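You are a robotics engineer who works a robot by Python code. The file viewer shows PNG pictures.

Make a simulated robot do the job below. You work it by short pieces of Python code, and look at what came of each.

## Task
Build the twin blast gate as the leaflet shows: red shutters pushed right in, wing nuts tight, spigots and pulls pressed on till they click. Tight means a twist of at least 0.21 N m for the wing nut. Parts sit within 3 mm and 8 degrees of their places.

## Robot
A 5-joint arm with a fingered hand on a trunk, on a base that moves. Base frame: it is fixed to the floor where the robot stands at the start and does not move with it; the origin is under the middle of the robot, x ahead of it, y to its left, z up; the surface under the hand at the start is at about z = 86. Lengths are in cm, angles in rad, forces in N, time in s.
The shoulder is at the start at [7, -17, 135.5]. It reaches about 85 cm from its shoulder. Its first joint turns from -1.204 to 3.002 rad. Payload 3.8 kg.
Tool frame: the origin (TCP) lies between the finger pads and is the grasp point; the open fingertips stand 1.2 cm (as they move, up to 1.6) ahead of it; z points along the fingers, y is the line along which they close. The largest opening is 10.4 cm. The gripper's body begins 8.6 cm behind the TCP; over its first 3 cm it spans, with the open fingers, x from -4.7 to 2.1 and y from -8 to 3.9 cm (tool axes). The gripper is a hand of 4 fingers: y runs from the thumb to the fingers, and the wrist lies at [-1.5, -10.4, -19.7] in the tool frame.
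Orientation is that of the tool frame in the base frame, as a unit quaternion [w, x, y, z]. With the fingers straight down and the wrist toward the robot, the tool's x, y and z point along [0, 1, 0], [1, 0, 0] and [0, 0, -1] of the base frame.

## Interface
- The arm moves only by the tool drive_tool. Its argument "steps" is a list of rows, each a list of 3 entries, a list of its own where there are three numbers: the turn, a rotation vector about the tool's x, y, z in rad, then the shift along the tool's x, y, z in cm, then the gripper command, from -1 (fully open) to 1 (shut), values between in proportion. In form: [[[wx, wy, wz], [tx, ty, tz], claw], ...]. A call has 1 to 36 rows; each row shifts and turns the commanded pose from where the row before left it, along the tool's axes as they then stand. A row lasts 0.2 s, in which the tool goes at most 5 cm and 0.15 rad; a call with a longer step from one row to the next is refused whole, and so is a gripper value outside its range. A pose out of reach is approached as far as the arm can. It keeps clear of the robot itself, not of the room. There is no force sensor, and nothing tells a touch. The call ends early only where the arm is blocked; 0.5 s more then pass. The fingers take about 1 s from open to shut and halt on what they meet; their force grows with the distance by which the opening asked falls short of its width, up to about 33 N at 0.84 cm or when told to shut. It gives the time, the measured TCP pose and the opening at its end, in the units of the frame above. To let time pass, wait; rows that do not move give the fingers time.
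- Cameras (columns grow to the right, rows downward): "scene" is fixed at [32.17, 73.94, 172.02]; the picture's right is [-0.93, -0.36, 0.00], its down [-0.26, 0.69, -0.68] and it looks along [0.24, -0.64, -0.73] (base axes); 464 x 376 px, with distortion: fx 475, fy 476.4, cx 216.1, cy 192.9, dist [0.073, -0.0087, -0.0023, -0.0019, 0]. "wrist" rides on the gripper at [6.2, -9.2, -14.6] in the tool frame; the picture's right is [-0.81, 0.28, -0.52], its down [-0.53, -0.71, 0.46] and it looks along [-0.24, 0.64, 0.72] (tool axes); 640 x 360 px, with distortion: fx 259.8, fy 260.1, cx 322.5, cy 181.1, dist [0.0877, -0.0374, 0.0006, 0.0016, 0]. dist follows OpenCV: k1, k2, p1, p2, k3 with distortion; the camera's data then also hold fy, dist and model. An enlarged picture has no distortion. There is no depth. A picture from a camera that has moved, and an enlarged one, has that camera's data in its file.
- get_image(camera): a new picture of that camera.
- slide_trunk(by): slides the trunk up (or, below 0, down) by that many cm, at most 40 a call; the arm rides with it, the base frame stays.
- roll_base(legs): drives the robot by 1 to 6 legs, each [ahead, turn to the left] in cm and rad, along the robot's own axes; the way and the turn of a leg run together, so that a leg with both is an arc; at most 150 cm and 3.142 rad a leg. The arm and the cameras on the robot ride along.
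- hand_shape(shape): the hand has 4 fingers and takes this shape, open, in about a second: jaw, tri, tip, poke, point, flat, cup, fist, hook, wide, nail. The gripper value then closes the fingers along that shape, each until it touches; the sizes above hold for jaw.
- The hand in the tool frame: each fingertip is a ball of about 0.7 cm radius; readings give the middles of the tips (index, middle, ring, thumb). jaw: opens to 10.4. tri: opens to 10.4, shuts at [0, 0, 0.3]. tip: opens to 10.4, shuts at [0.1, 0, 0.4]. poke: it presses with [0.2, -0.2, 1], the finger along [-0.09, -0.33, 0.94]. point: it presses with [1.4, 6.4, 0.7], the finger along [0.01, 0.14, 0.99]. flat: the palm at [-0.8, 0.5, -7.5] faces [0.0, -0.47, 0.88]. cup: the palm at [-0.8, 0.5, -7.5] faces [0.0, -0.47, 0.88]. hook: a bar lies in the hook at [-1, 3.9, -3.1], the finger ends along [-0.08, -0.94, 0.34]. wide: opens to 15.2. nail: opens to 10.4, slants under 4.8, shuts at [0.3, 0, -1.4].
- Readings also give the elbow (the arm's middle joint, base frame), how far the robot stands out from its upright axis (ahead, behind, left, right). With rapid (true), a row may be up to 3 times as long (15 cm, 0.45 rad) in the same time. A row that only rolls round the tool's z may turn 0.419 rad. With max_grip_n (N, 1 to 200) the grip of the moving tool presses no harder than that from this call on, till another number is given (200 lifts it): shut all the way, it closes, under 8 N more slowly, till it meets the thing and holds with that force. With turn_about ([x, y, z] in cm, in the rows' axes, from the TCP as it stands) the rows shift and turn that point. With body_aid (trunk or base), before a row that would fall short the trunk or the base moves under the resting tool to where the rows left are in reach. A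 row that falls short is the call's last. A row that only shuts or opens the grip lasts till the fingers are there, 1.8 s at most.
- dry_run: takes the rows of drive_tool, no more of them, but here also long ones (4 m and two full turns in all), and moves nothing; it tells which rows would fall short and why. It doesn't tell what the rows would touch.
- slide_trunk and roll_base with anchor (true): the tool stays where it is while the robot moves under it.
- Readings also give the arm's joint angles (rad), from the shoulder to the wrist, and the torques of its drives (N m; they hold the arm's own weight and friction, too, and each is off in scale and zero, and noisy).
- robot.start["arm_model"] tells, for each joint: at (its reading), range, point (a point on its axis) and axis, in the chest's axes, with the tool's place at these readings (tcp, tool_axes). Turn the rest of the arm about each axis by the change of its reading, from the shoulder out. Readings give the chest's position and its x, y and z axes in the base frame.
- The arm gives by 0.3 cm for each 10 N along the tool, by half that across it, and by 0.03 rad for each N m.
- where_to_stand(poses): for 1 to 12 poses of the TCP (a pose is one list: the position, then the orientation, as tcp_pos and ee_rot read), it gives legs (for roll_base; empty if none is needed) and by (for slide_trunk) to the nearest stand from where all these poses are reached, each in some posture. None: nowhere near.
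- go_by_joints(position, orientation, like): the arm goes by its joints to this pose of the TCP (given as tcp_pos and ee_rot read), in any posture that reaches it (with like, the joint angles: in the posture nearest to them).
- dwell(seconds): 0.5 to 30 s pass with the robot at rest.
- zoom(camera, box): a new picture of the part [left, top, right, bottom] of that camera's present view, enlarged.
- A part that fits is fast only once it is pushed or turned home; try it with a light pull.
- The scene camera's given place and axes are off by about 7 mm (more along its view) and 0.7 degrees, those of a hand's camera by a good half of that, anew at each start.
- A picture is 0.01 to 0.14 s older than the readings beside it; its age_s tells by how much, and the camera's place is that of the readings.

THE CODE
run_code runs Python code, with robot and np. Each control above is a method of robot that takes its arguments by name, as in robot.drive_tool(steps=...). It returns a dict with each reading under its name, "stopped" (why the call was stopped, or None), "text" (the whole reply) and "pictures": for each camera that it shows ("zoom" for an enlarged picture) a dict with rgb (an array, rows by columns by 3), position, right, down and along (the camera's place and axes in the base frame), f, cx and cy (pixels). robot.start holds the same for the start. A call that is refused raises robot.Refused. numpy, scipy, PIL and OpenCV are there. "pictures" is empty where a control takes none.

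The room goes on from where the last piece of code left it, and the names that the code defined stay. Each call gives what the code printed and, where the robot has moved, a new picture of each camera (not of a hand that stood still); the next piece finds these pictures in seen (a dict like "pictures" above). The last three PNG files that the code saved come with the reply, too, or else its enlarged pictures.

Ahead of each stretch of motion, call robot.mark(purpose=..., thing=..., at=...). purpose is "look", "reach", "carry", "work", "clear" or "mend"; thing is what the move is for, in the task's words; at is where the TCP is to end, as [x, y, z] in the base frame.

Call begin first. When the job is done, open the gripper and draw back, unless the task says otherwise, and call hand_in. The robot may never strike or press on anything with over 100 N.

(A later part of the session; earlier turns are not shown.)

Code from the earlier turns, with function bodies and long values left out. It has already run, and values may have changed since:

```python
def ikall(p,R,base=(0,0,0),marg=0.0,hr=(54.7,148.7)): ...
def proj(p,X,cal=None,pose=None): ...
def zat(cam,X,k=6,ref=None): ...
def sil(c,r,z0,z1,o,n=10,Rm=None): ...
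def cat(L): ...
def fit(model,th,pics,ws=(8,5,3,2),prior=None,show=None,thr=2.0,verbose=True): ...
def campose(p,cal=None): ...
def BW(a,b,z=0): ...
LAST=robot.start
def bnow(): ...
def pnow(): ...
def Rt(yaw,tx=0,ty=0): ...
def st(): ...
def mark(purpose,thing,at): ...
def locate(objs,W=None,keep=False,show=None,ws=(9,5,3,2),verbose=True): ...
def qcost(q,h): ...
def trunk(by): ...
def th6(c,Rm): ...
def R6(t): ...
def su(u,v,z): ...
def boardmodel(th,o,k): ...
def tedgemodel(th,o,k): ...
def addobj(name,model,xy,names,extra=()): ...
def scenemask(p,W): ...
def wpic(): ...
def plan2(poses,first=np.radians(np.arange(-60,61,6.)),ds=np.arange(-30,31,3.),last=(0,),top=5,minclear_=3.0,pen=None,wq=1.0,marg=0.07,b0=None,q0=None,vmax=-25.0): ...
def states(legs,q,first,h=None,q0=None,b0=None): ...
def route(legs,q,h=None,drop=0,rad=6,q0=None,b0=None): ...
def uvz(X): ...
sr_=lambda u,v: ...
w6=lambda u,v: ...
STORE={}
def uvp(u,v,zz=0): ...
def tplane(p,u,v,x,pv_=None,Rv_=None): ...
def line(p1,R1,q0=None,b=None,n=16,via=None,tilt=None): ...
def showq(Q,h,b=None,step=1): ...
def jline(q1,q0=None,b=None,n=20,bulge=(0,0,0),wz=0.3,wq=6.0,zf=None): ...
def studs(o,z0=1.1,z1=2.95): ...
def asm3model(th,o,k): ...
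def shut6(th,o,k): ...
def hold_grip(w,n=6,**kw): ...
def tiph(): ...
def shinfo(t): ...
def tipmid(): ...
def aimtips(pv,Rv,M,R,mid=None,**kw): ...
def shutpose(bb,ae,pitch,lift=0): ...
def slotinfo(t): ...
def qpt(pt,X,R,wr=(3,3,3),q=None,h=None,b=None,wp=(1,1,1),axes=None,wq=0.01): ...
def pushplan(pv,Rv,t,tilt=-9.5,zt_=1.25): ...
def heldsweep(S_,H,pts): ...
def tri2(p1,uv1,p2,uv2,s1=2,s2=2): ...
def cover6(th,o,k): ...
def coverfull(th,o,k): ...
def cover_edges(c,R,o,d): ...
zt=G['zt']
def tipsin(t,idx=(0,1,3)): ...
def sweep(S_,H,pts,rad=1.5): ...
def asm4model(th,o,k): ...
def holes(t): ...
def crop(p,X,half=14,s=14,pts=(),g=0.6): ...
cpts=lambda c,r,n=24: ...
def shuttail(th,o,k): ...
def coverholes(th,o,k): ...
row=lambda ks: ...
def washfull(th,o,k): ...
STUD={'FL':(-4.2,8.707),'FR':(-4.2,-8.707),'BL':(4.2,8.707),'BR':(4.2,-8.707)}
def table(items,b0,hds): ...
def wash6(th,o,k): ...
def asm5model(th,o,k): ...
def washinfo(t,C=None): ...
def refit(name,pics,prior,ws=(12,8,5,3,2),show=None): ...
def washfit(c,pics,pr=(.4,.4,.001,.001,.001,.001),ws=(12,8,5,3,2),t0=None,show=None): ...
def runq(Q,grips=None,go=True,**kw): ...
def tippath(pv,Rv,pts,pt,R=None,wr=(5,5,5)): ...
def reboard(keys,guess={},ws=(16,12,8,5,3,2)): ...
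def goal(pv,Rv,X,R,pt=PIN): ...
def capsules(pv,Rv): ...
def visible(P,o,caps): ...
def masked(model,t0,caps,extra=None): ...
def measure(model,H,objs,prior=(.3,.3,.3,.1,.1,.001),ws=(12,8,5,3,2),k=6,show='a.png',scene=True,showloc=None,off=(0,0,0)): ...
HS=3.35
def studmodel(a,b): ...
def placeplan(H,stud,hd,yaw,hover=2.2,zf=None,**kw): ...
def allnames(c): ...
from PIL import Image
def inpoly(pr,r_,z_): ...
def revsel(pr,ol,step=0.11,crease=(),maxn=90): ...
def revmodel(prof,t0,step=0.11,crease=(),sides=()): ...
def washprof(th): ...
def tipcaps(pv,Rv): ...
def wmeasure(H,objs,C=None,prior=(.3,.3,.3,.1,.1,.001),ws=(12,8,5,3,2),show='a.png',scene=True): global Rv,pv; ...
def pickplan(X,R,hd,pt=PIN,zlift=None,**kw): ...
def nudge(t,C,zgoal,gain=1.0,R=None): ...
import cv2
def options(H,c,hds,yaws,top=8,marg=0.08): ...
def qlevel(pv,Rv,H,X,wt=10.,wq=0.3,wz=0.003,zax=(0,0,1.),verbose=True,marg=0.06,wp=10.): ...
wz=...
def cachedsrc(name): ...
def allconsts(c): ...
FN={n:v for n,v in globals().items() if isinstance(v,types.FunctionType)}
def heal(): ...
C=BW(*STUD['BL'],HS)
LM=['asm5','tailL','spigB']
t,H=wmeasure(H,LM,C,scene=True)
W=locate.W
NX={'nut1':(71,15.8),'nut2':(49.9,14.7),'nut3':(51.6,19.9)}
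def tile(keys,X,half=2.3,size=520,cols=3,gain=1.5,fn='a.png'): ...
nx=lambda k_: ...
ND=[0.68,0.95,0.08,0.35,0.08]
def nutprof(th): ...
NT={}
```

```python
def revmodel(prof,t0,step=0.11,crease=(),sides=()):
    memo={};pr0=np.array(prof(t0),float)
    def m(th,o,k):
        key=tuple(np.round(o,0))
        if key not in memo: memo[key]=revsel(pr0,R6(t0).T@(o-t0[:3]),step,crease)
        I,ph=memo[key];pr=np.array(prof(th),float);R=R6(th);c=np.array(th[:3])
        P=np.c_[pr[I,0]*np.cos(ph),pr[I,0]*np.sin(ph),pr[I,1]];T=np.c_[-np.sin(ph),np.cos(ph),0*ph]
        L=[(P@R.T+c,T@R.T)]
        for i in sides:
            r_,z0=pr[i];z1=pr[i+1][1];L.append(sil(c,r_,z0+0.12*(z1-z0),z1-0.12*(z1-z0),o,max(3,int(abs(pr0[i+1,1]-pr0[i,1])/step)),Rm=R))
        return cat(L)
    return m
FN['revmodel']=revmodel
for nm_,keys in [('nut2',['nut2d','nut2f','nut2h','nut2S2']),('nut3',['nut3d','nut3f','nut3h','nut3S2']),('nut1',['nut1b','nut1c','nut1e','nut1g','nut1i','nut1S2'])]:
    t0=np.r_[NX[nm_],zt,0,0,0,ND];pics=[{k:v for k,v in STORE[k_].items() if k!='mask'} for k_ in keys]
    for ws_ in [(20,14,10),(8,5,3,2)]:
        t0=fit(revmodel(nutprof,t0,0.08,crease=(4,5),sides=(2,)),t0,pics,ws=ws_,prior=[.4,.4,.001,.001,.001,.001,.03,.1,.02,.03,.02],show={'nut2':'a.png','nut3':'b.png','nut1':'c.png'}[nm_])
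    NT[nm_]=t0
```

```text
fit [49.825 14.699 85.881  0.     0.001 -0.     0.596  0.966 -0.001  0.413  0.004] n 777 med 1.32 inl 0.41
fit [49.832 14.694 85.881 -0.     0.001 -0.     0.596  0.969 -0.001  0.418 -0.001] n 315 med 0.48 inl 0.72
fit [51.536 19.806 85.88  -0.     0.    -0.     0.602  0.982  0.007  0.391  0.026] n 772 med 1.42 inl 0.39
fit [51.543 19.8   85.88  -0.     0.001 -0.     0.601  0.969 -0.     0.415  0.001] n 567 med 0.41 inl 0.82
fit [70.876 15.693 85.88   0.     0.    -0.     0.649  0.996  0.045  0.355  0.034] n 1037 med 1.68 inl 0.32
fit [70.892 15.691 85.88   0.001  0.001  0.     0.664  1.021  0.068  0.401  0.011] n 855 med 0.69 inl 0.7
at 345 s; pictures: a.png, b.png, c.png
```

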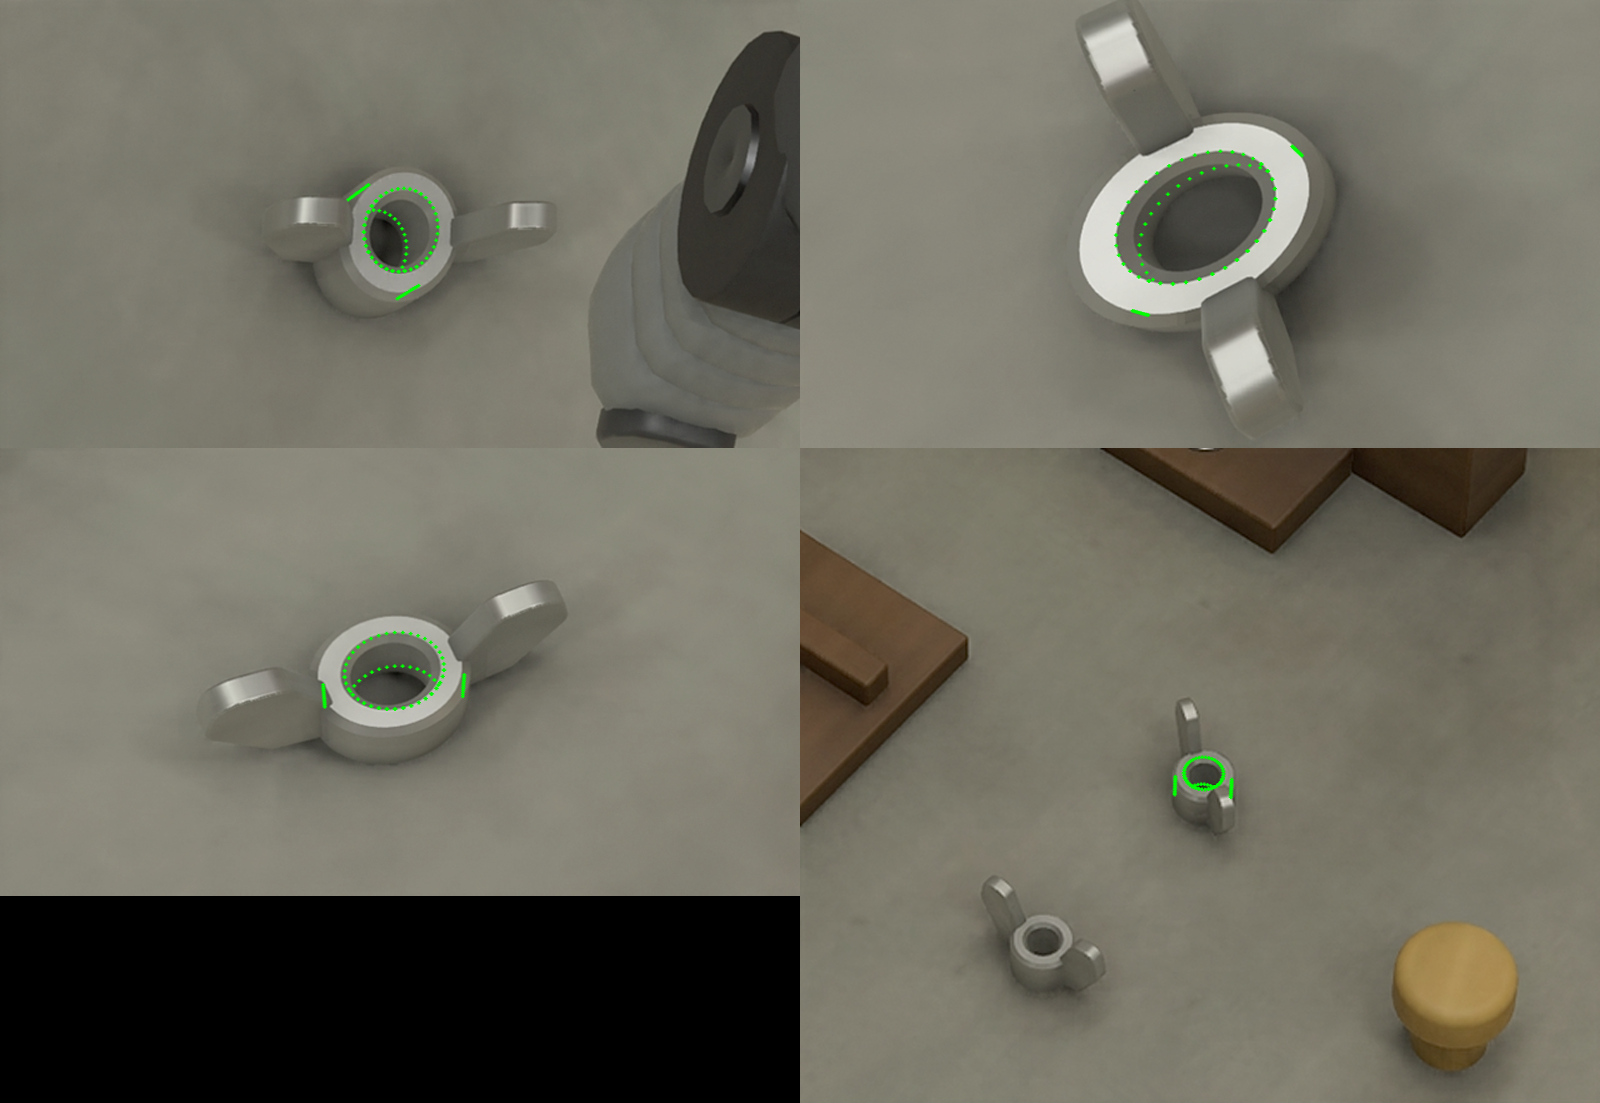

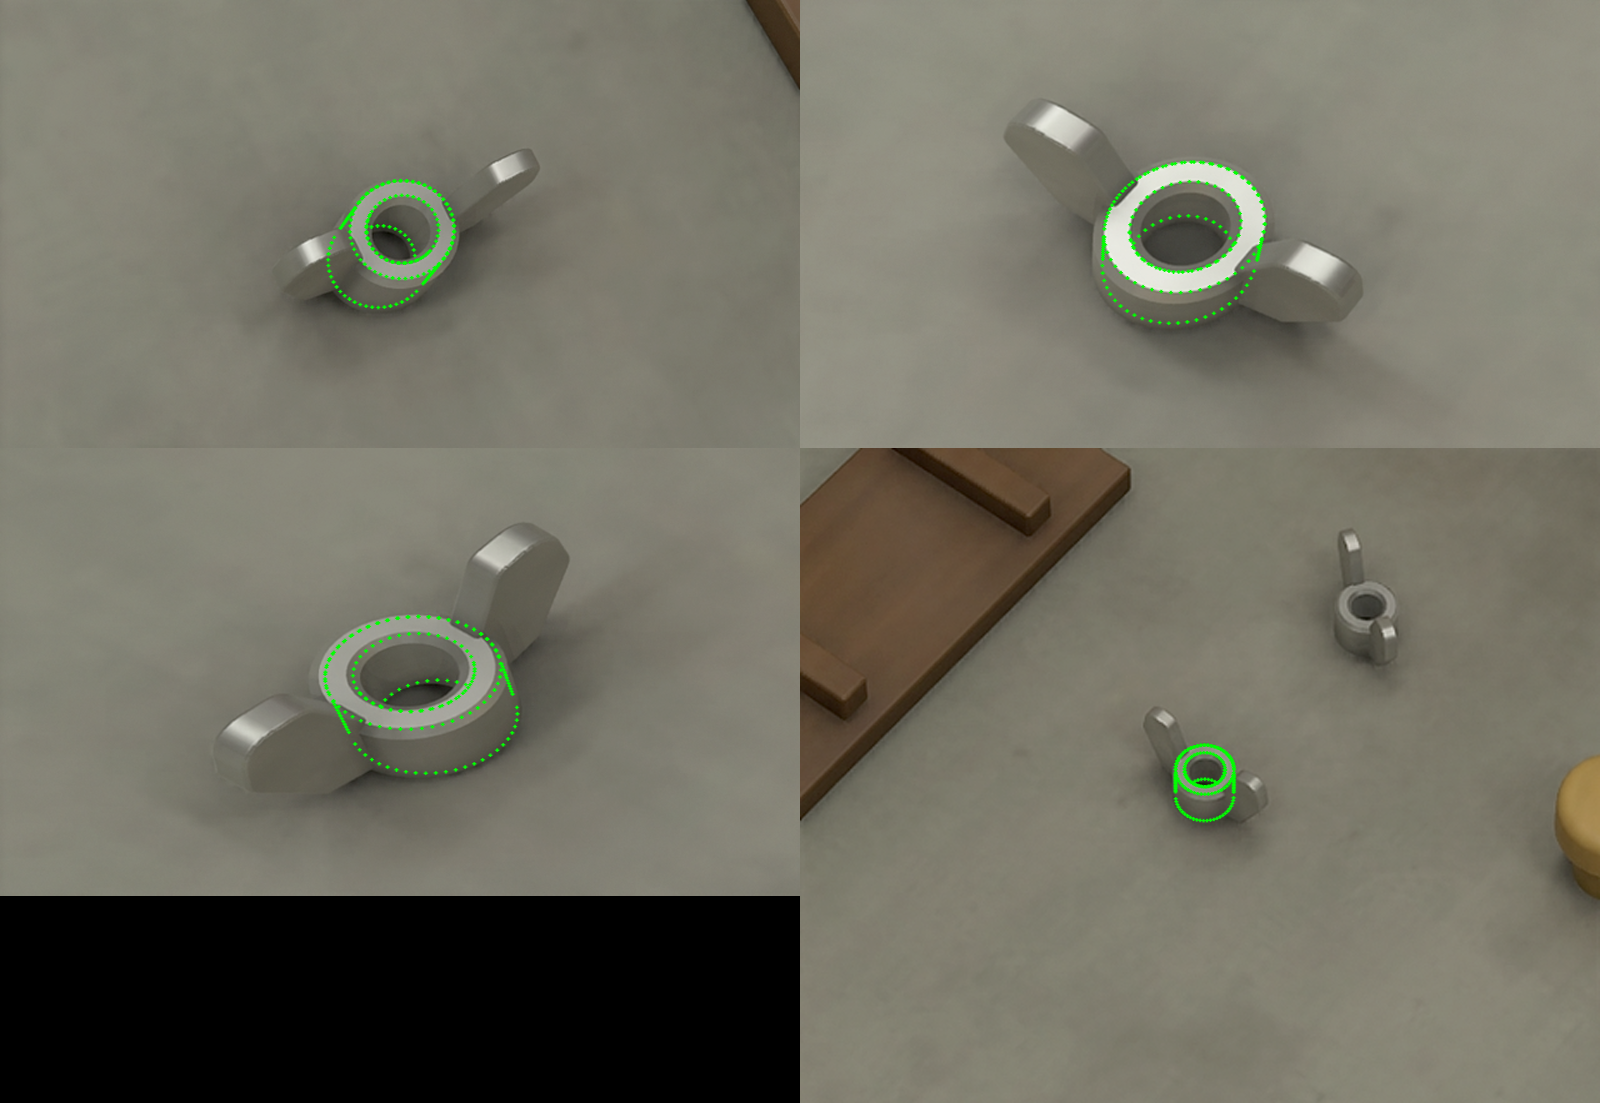

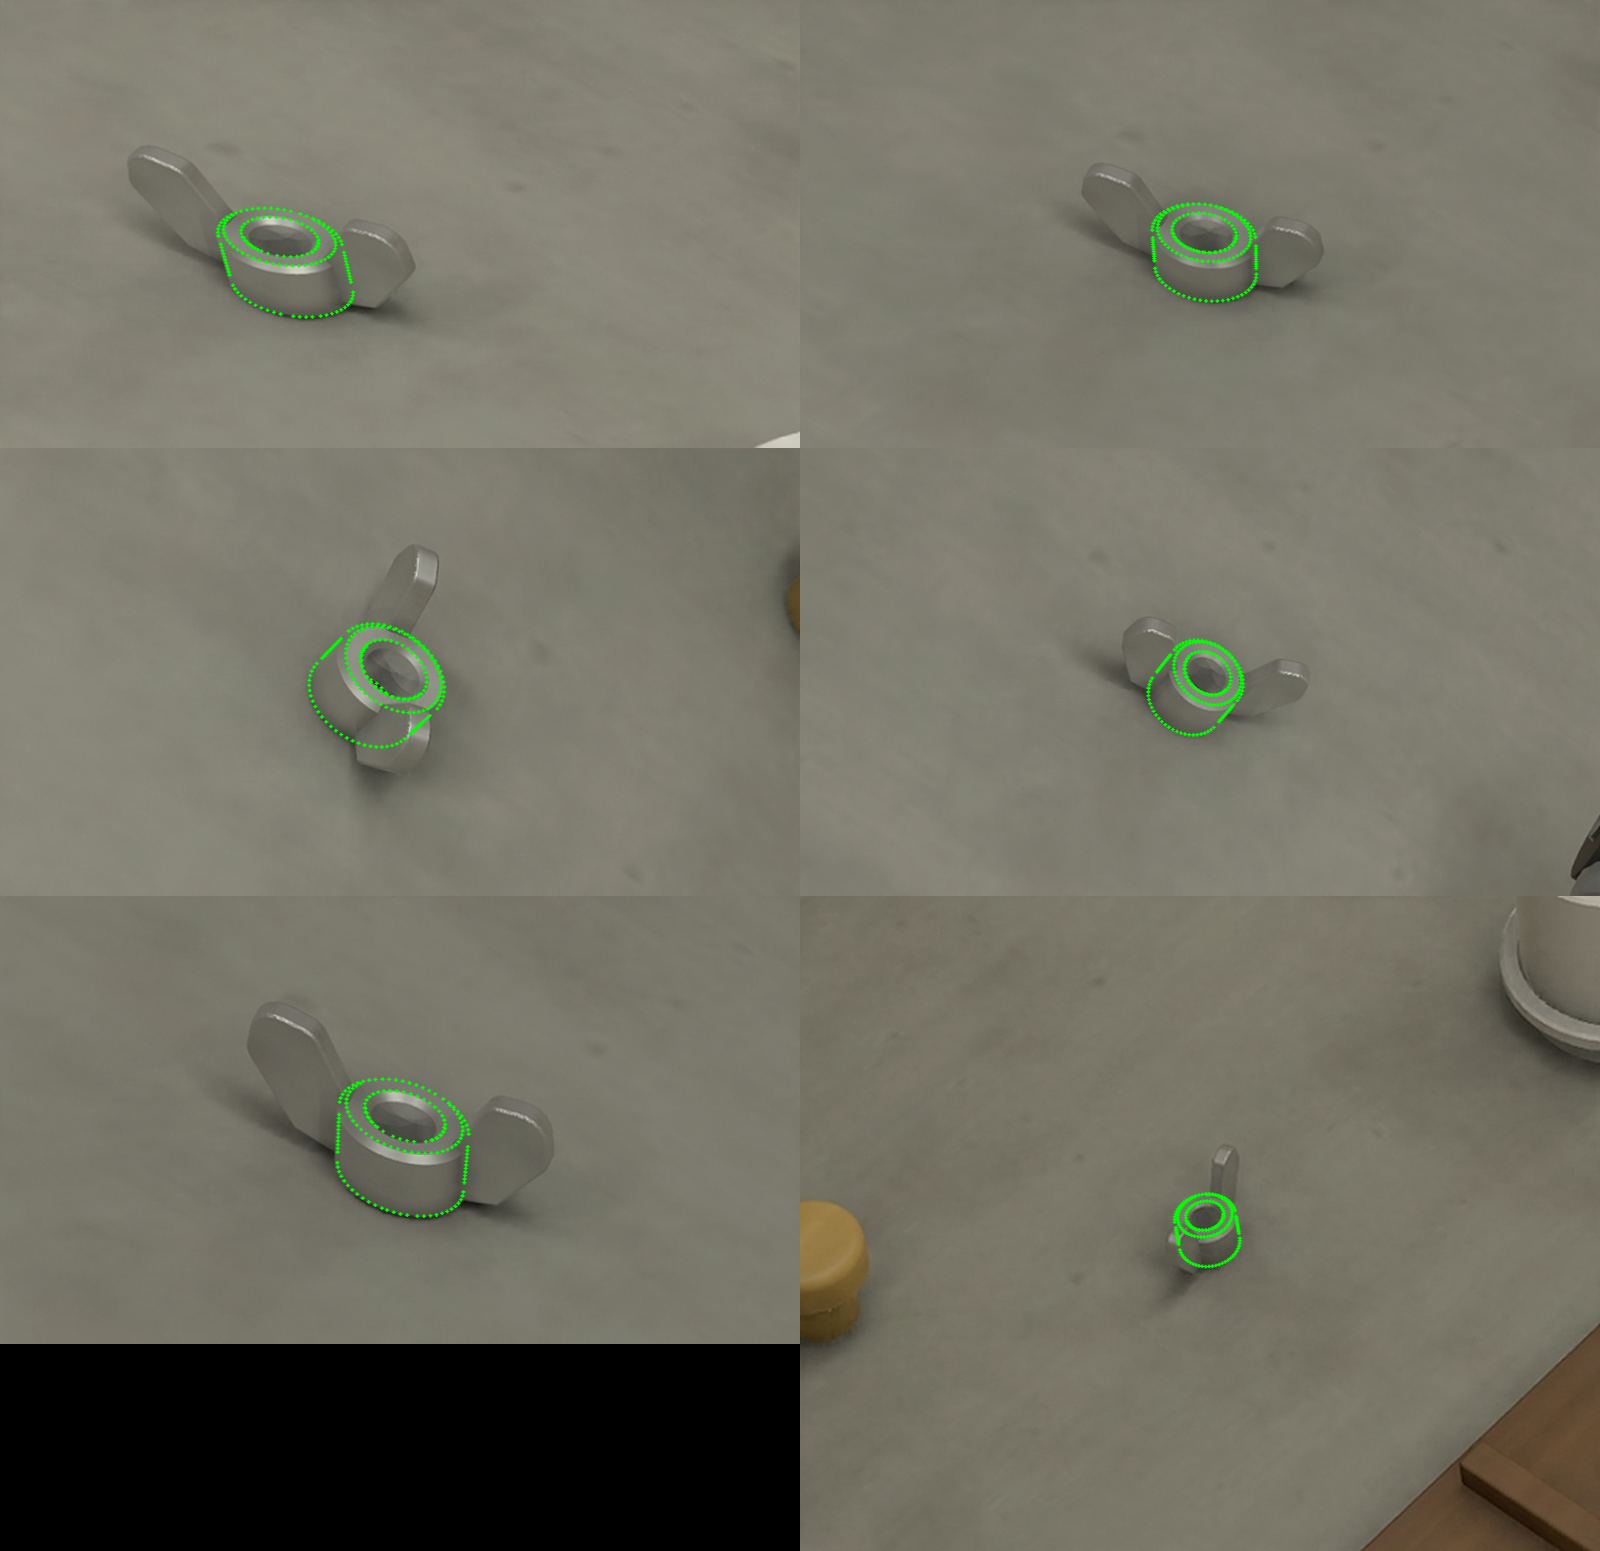

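```python
ND=[0.678,0.97,0.08,0.335,0.08]
def rect(p_,O,e1,e2,r1,r2,s=130,grid=0.5):
    xs=np.arange(r1[0],r1[1],1/s);ys=np.arange(r2[1],r2[0],-1/s);XX,YY=np.meshgrid(xs,ys)
    P=np.array(O)+XX.reshape(-1,1)*e1+YY.reshape(-1,1)*e2;uv=proj(p_,P).astype('float32').reshape(*XX.shape,2)
    im=cv2.remap(p_['rgb'],uv[...,0],uv[...,1],cv2.INTER_CUBIC);im=np.clip(im*(150/max(1,np.percentile(im,70))),0,255).astype('uint8').copy()
    for g in np.arange(np.ceil(r1[0]/grid)*grid,r1[1],grid):
        for g2 in np.arange(np.ceil(r2[0]/grid)*grid,r2[1],grid): cv2.circle(im,(int((g-r1[0])*s),int((r2[1]-g2)*s)),2 if abs(g)+abs(g2)>0.01 else 4,(255,0,0),-1)
    return im
ex,ey,ez=np.eye(3)
ims=[rect(STORE[k_],np.r_[NT[k_[:4]][:2],zt+z_],ex,ey,(-2,2),(-2,2)) for z_ in (0.97,1.8) for k_ in('nut2f','nut3f','nut1e')]
Image.fromarray(np.vstack([np.hstack(ims[:3]),np.hstack(ims[3:])])).save('a.png')
```

```text
at 345 s; pictures: a.png
```

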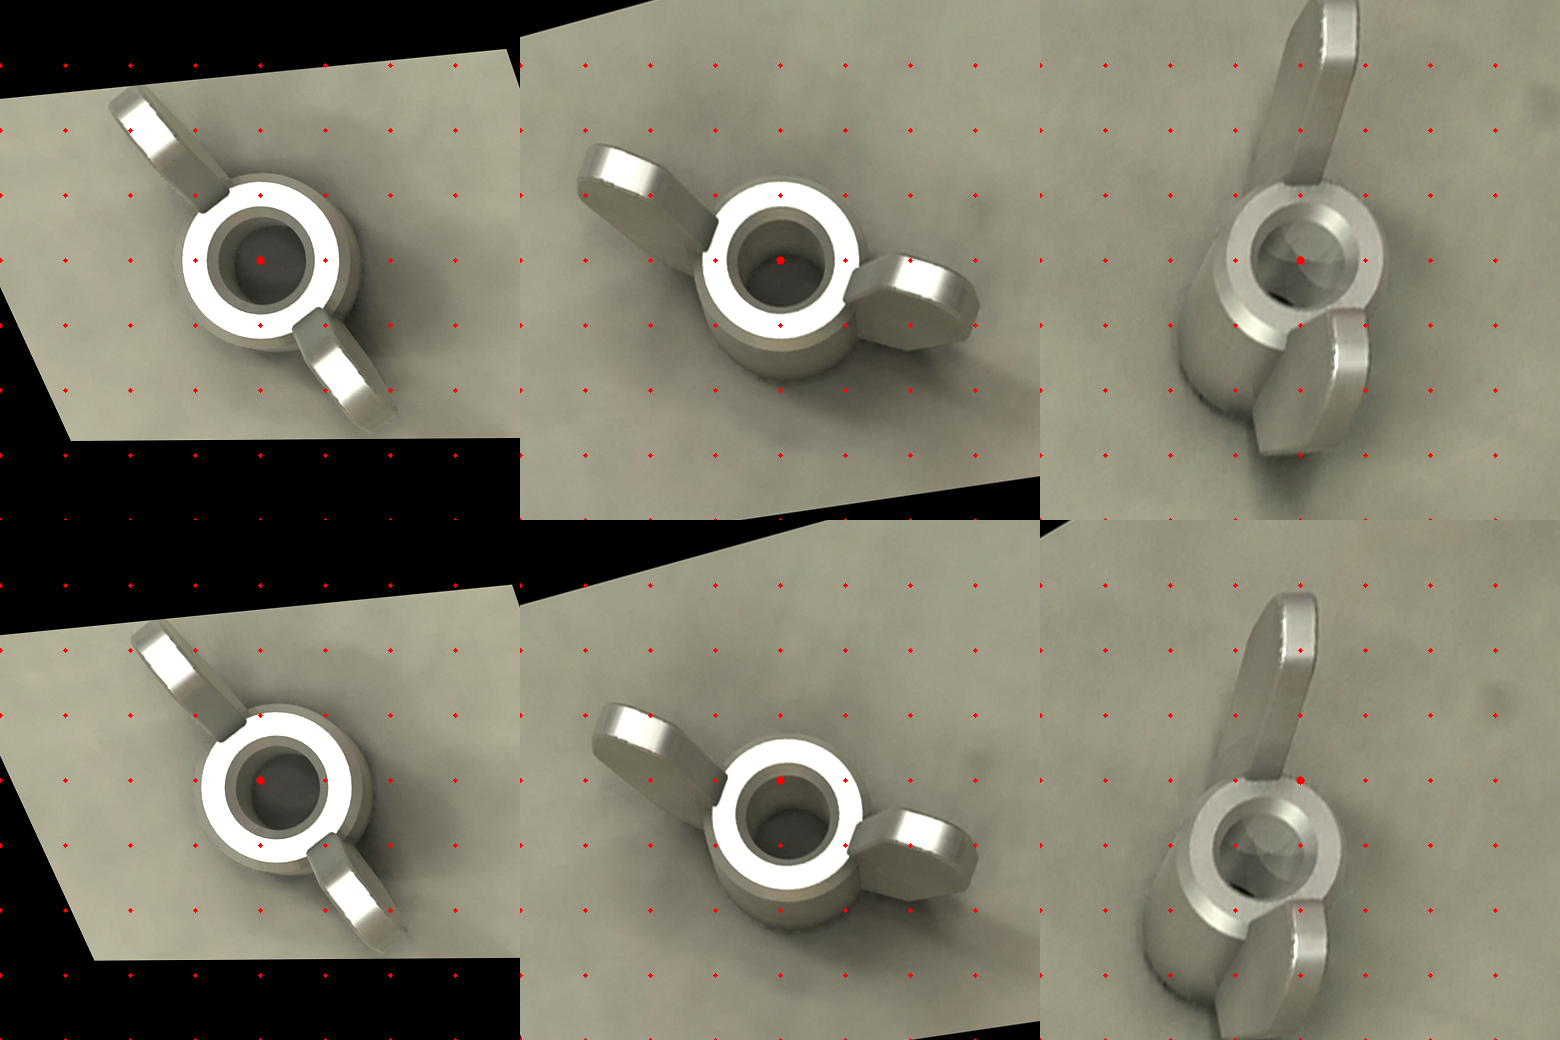

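```python
NY={'nut1':-88.0,'nut2':-52.9,'nut3':-19.8}
ims=[]
for k_ in ['nut1i','nut1c','nut3h','nut1g']:
    a_=np.radians(NY[k_[:4]]);e1=np.r_[np.cos(a_),np.sin(a_),0];n_=np.cross(ez,e1);O=np.r_[NT[k_[:4]][:2],zt];o=campose(STORE[k_])[0]
    ims.append(rect(STORE[k_],O+n_*0.145*np.sign(n_@(o-O)),e1,ez,(-2,2),(-0.3,2.3),s=200,grid=0.25))
Image.fromarray(np.vstack([np.hstack(ims[:2]),np.hstack(ims[2:])])).save('a.png')
```

```text
at 345 s; pictures: a.png
```

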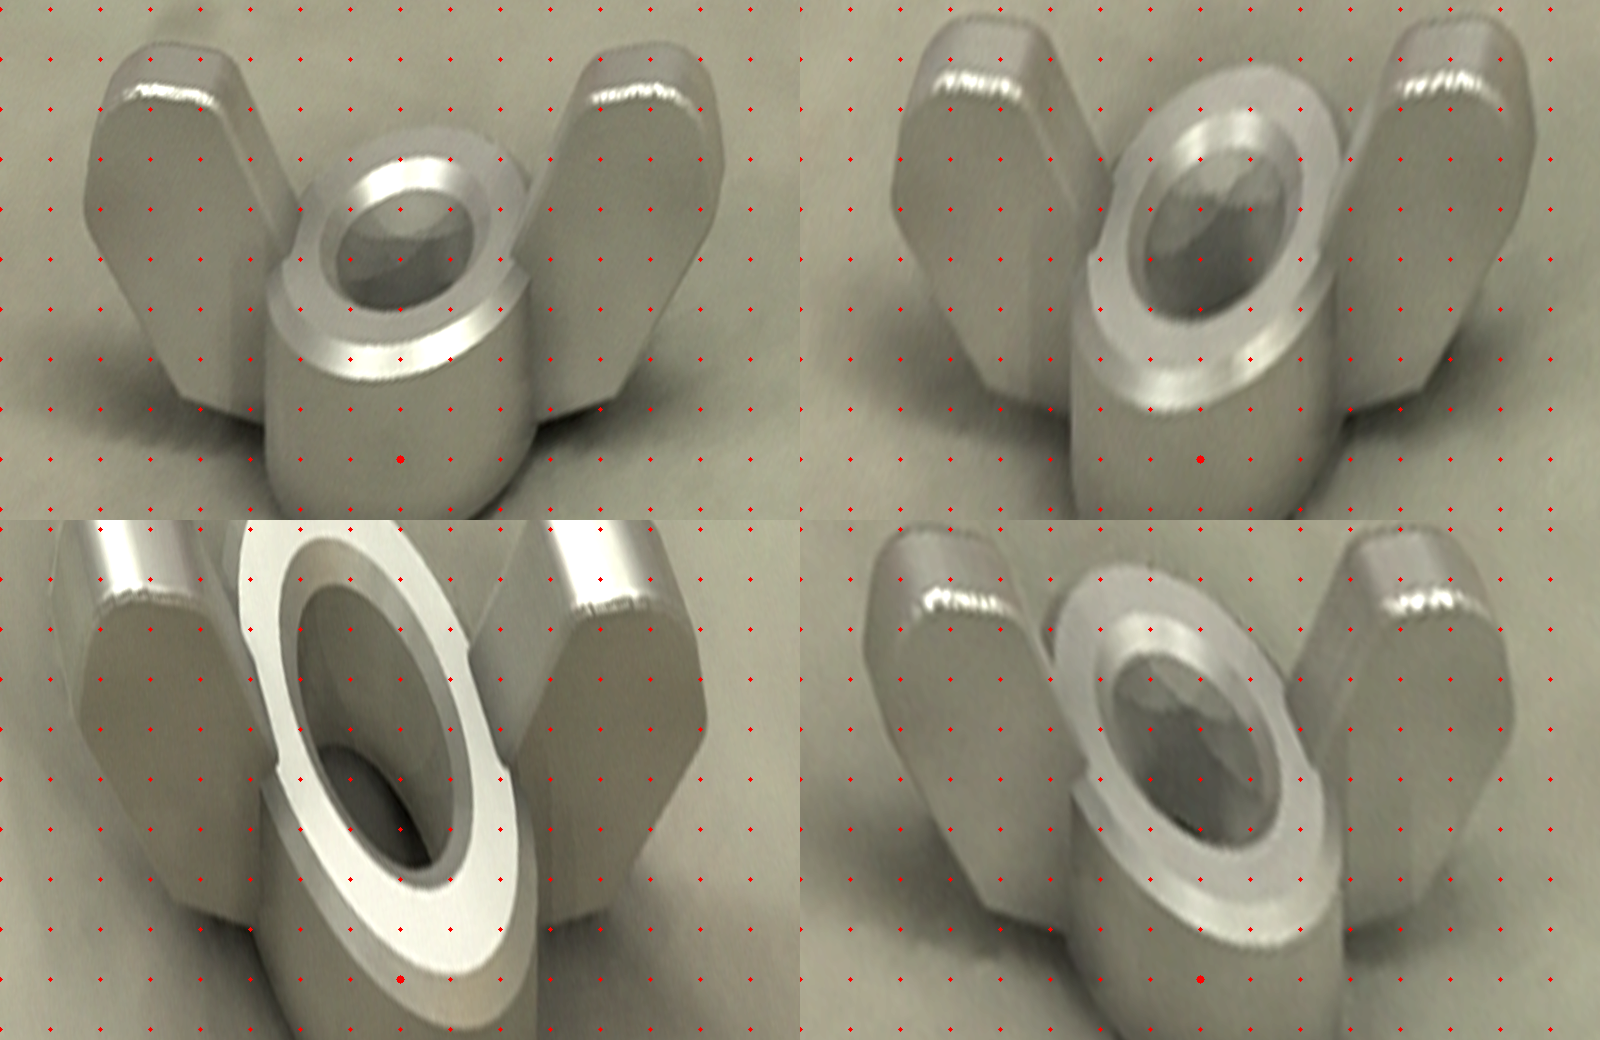

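```python
WING=np.array([(0.66,0.19),(1.085,0.33),(1.58,1.22),(1.50,1.68),(1.33,1.86),(0.95,1.82),(0.57,0.98)]);WTH=0.145
for rows in ([[[0,0,0.1],[0,0,0],0]]*6,[[[0,0,-0.1],[0,0,0],0]]*6,[[[0,0,0],[0,0,-0.5],0]]*10):
    r=robot.dry_run(steps=rows);print(r['text'][:600]);print('--')
```

```text
would fall short: row 1, 2, 3, 4, 5 (row 1: the arm can't take that pose from this posture; short by 0.2 cm and 0.052 rad; no clear posture reaches the last pose from here; it does with the base 10.0 cm ahead and 0.0 to the left; with body_aid the robot looks for a place from which the rows are in reach)
fingertips at the last pose, as now bent (base frame): [[57.2, -1.0, 93.8], [54.6, 0.6, 97.2], [53.1, -0.2, 98.1], [54.2, 2.8, 94.0]]
--
would fall short: row 1, 2, 3, 4, 5, 6 (row 1: the arm can't take that pose from this posture; short by 0.2 cm and 0.052 rad; no clear posture reaches the last pose from here; it does with the tool turned by [0.227, -0.122, 0.0] rad about the base axes; with body_aid the robot looks for a place from which the rows are in reach)
fingertips at the last pose, as now bent (base frame): [[57.8, 1.7, 93.9], [55.4, -0.2, 97.2], [55.6, -1.8, 98.1], [53.2, 0.3, 94.0]]
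--
would fall short: row 4, 8 (row 4: the arm can't take that pose from this posture; short by 0.6 cm and 0.017 rad; the last pose is in reach with the trunk moved by 5.0 cm; with body_aid the robot looks for a place from which the rows are in reach)
fingertips at the last pose, as now bent (base frame): [[57.9, 0.3, 98.9], [54.8, 0.1, 102.2], [54.0, -1.4, 103.1], [53.3, 1.7, 99.0]]
--
at 345 s; pictures: scene, wrist
```

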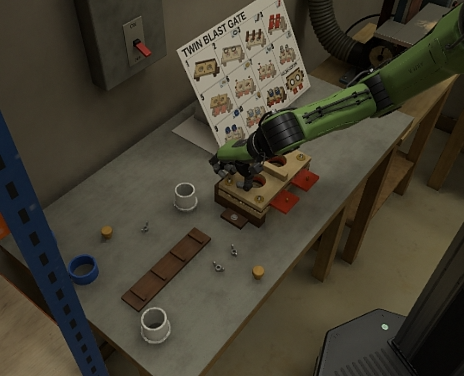

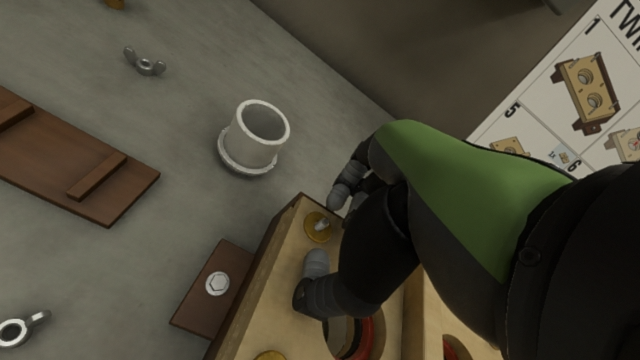

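```python
def hcurve(X,b,yaws,pt,hr=(100,148.5)):
    out=[]
    for yw in yaws:
        R_=Rt(yw);o=sorted(ikall(X-R_@pt,R_,b,marg=0.06,hr=hr),key=lambda x:qcost(*x))
        out.append(o[0][1] if o else np.nan)
    return np.array(out)
yaws=np.arange(-60,151,15.);print('yaw      ',''.join('%6.0f'%y for y in yaws))
for s_ in ['FL','BL','FR','BR']:
    X=BW(*STUD[s_],HS);az=np.degrees(np.arctan2(*(X[:2]-bnow()[:2])[::-1]));print(s_,'r %.1f az %.1f'%(np.linalg.norm(X[:2]-bnow()[:2]),az))
    for rel_ in (30,34,38,42,46,50,54):
        b=np.r_[bnow()[:2],np.radians(az+rel_)];print('  hd %3.0f '%(az+rel_),''.join('%6.1f'%v if v==v else '     -' for v in hcurve(X,b,yaws,np.array([0,0,1.2]))))
```

```text
yaw          -60   -45   -30   -15     0    15    30    45    60    75    90   105   120   135   150
FL r 49.2 az 3.0
  hd  33       -     -     -     -     - 141.3     - 125.4 124.8 124.3 122.8 120.0 114.4     -     -
  hd  37       -     -     -     -     - 144.4 130.1 128.5 128.8 128.9 128.3 127.0 125.1 123.3 122.7
  hd  41       -     -     -     - 132.5     - 131.5 131.3 132.2 132.6 132.3 131.5 130.3 129.4 129.4
  hd  45       -     -     -     - 136.5     - 133.0 133.9 135.2 135.8 135.6 134.9 134.0 133.4     -
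  hd  49       -     -     - 133.6 139.3 146.5 134.8 136.8 138.2 138.6 138.3 137.7 136.9     -     -
  hd  53       -     -     - 137.7 141.1 145.7 137.6 140.2 141.2 141.3 140.8 140.0     -     -     -
  hd  57       -     - 139.5 140.9 142.4 143.9 143.3 144.3 144.3 143.9 143.1 142.1     -     -     -
BL r 57.1 az 0.0
  hd  30       -     -     -     - 132.4     -     - 123.5 120.9 117.4 109.7     -     -     -     -
  hd  34       -     -     -     - 139.6     - 130.0 127.5 126.2 124.5 121.8 117.8 110.2     -     -
  hd  38       -     -     - 130.5 144.1     - 132.1 130.8 130.2 129.2 127.6 125.3 122.9 121.2 121.8
  hd  42       -     -     - 137.4 147.2     - 134.1 133.6 133.5 132.9 131.7 130.0 128.3 127.3 127.7
  hd  46       -     - 136.1 142.1     -     - 136.0 136.4 136.6 136.1 135.0 133.5 132.1 131.2     -
  hd  50       - 138.8 141.9 145.6     -     - 138.2 139.1 139.4 138.8 137.7 136.3 135.0     -     -
  hd  54   145.5 145.2 146.4 148.5     -     - 140.8 142.0 142.1 141.4 140.2 138.7     -     -     -
FR r 45.9 az -17.7
  hd  12       -     -     -     -     -     - 125.0 125.4 125.3 124.2 121.9 118.0     -     -     -
  hd  16       -     -     -     - 147.9     - 128.3 129.3 129.7 129.3 128.3 126.8 125.6     -     -
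  hd  20       -     -     - 132.6 147.6     - 131.3 132.7 133.3 133.1 132.4 131.6 131.0 131.4     -
  hd  24       -     -     - 135.6 146.5 132.1 134.2 135.8 136.3 136.2 135.6 135.0 134.6     -     -
  hd  28       -     -     - 137.5 144.8 134.8 137.5 138.7 139.1 138.8 138.2     -     -     -     -
  hd  32       -     - 135.3 138.5 142.1 139.3 141.2 141.7 141.6 141.1     -     -     -     -     -
  hd  36       - 136.2 137.8 138.9     -     - 145.5 144.7 144.1 143.3     -     -     -     -     -
BR r 54.3 az -17.7
  hd  12       -     -     - 133.5     - 126.8 124.1 122.4 119.9 115.5     -     -     -     -     -
  hd  16       -     -     - 139.7     - 129.5 128.0 127.3 126.2 124.2 121.4 117.8 114.1     -     -
  hd  20       -     - 130.5 143.6     - 131.7 131.3 131.2 130.6 129.3 127.6 125.9 124.8 125.7     -
  hd  24       -     - 136.7 146.1     - 133.9 134.2 134.5 134.1 133.1 131.8 130.5 129.9     -     -
  hd  28       - 135.1 140.9 147.8     - 136.1 137.0 137.4 137.1 136.2 135.0 133.9     -     -     -
  hd  32       - 140.5 144.0     -     - 138.6 139.9 140.2 139.8 138.8 137.7 136.6     -     -     -
  hd  36   143.6 144.6 146.5     - 139.4 141.7 143.0 143.0 142.3 141.2 139.9     -     -     -     -
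at 345 s; pictures: none, as the robot has not moved
```

```python
WPOLY=np.array([(0.57,0.16),(1.085,0.33),(1.575,1.22),(1.51,1.64),(1.34,1.85),(0.96,1.82),(0.57,0.98)])
def innut(X,m=0.0):
    r_=np.linalg.norm(X[...,:2],axis=-1)
    return inpoly(np.array(nutprof([0]*6)),r_,X[...,2])|((np.abs(X[...,1])<WTH-m)&inpoly(WPOLY,np.abs(X[...,0]),X[...,2]))
def nutpts(ol,step=0.08,body=True):
    pr=np.array(nutprof([0]*6));P=[];T=[]
    if body:
        I,ph=revsel(pr,ol,step,crease=(4,5));k_=I>=4;k_&=I<=5;k_|=I==2
        I,ph=I[k_],ph[k_];P+=list(np.c_[pr[I,0]*np.cos(ph),pr[I,0]*np.sin(ph),pr[I,1]]);T+=list(np.c_[-np.sin(ph),np.cos(ph),0*ph])
        Ps,Ts=sil(np.zeros(3),ND[0],0.15,0.82,ol,7,Rm=np.eye(3));P+=list(Ps);T+=list(Ts)
    for sx in(1,-1):
        for a_,b_ in zip(WPOLY[:-1],WPOLY[1:]):
            d=b_-a_;L=np.linalg.norm(d);n3=np.array([sx*d[1],0,-d[0]])/L
            for sy in(1,-1):
                for s in np.linspace(0.15,0.85,max(2,int(L/step))):
                    x=a_+d*s;X=np.array([sx*x[0],sy*WTH,x[1]]);V=ol-X;V/=np.linalg.norm(V)
                    if (V@n3)*(V[1]*sy)<0:
                        w_=n3*abs(V[1])+np.array([0,sy,0])*abs(V@n3);w_/=np.linalg.norm(w_);rr=0.04
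                        P.append(X-rr*(n3+[0,sy,0])+rr*w_);T.append(np.array([sx*d[0],0,d[1]])/L)
    P=np.array(P);T=np.array(T);V=ol-P;V/=np.linalg.norm(V,axis=1)[:,None]
    ok=~innut(P[:,None]+V[:,None]*np.linspace(0.1,3.5,60)[None,:,None],0.03).any(1)
    ok&=~((np.abs(P[:,1])<WTH+0.03)&(np.linalg.norm(P[:,:2],axis=1)>0.55)&(np.linalg.norm(P[:,:2],axis=1)<0.72))
    return P[ok],T[ok]
def nutmodel(t0,step=0.08):
    memo={}
    def m(th,o,k):
        key=tuple(np.round(o,0))
        if key not in memo: memo[key]=nutpts(R6(t0).T@(o-t0[:3]),step)
        P,T=memo[key];R=R6(th);return P@R.T+th[:3],T@R.T
    return m
for nm_,keys in [('nut2',['nut2d','nut2f','nut2h','nut2S2']),('nut3',['nut3d','nut3f','nut3h','nut3S2']),('nut1',['nut1b','nut1e','nut1i','nut1S2'])]:
    t0=np.r_[NT[nm_][:2],zt,0,0,np.radians(NY[nm_])];pics=[{k:v for k,v in STORE[k_].items() if k!='mask'} for k_ in keys]
    t0=fit(nutmodel(t0),t0,pics,ws=(6,4,3,2),prior=[.2,.2,.001,.001,.001,.05],show={'nut2':'a.png','nut3':'b.png','nut1':'c.png'}[nm_]);NT[nm_]=t0;print(np.degrees(t0[5]))
```

```text
fit [49.831 14.697 85.88   0.001 -0.001 -0.915] n 618 med 0.52 inl 0.7
-52.41799069693693
fit [51.542 19.8   85.88   0.001 -0.    -0.337] n 555 med 0.47 inl 0.78
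-19.29026298752064
fit [70.919 15.715 85.883 -0.     0.001 -1.531] n 574 med 0.63 inl 0.66
-87.71111654790612
at 345 s; pictures: a.png, b.png, c.png
```

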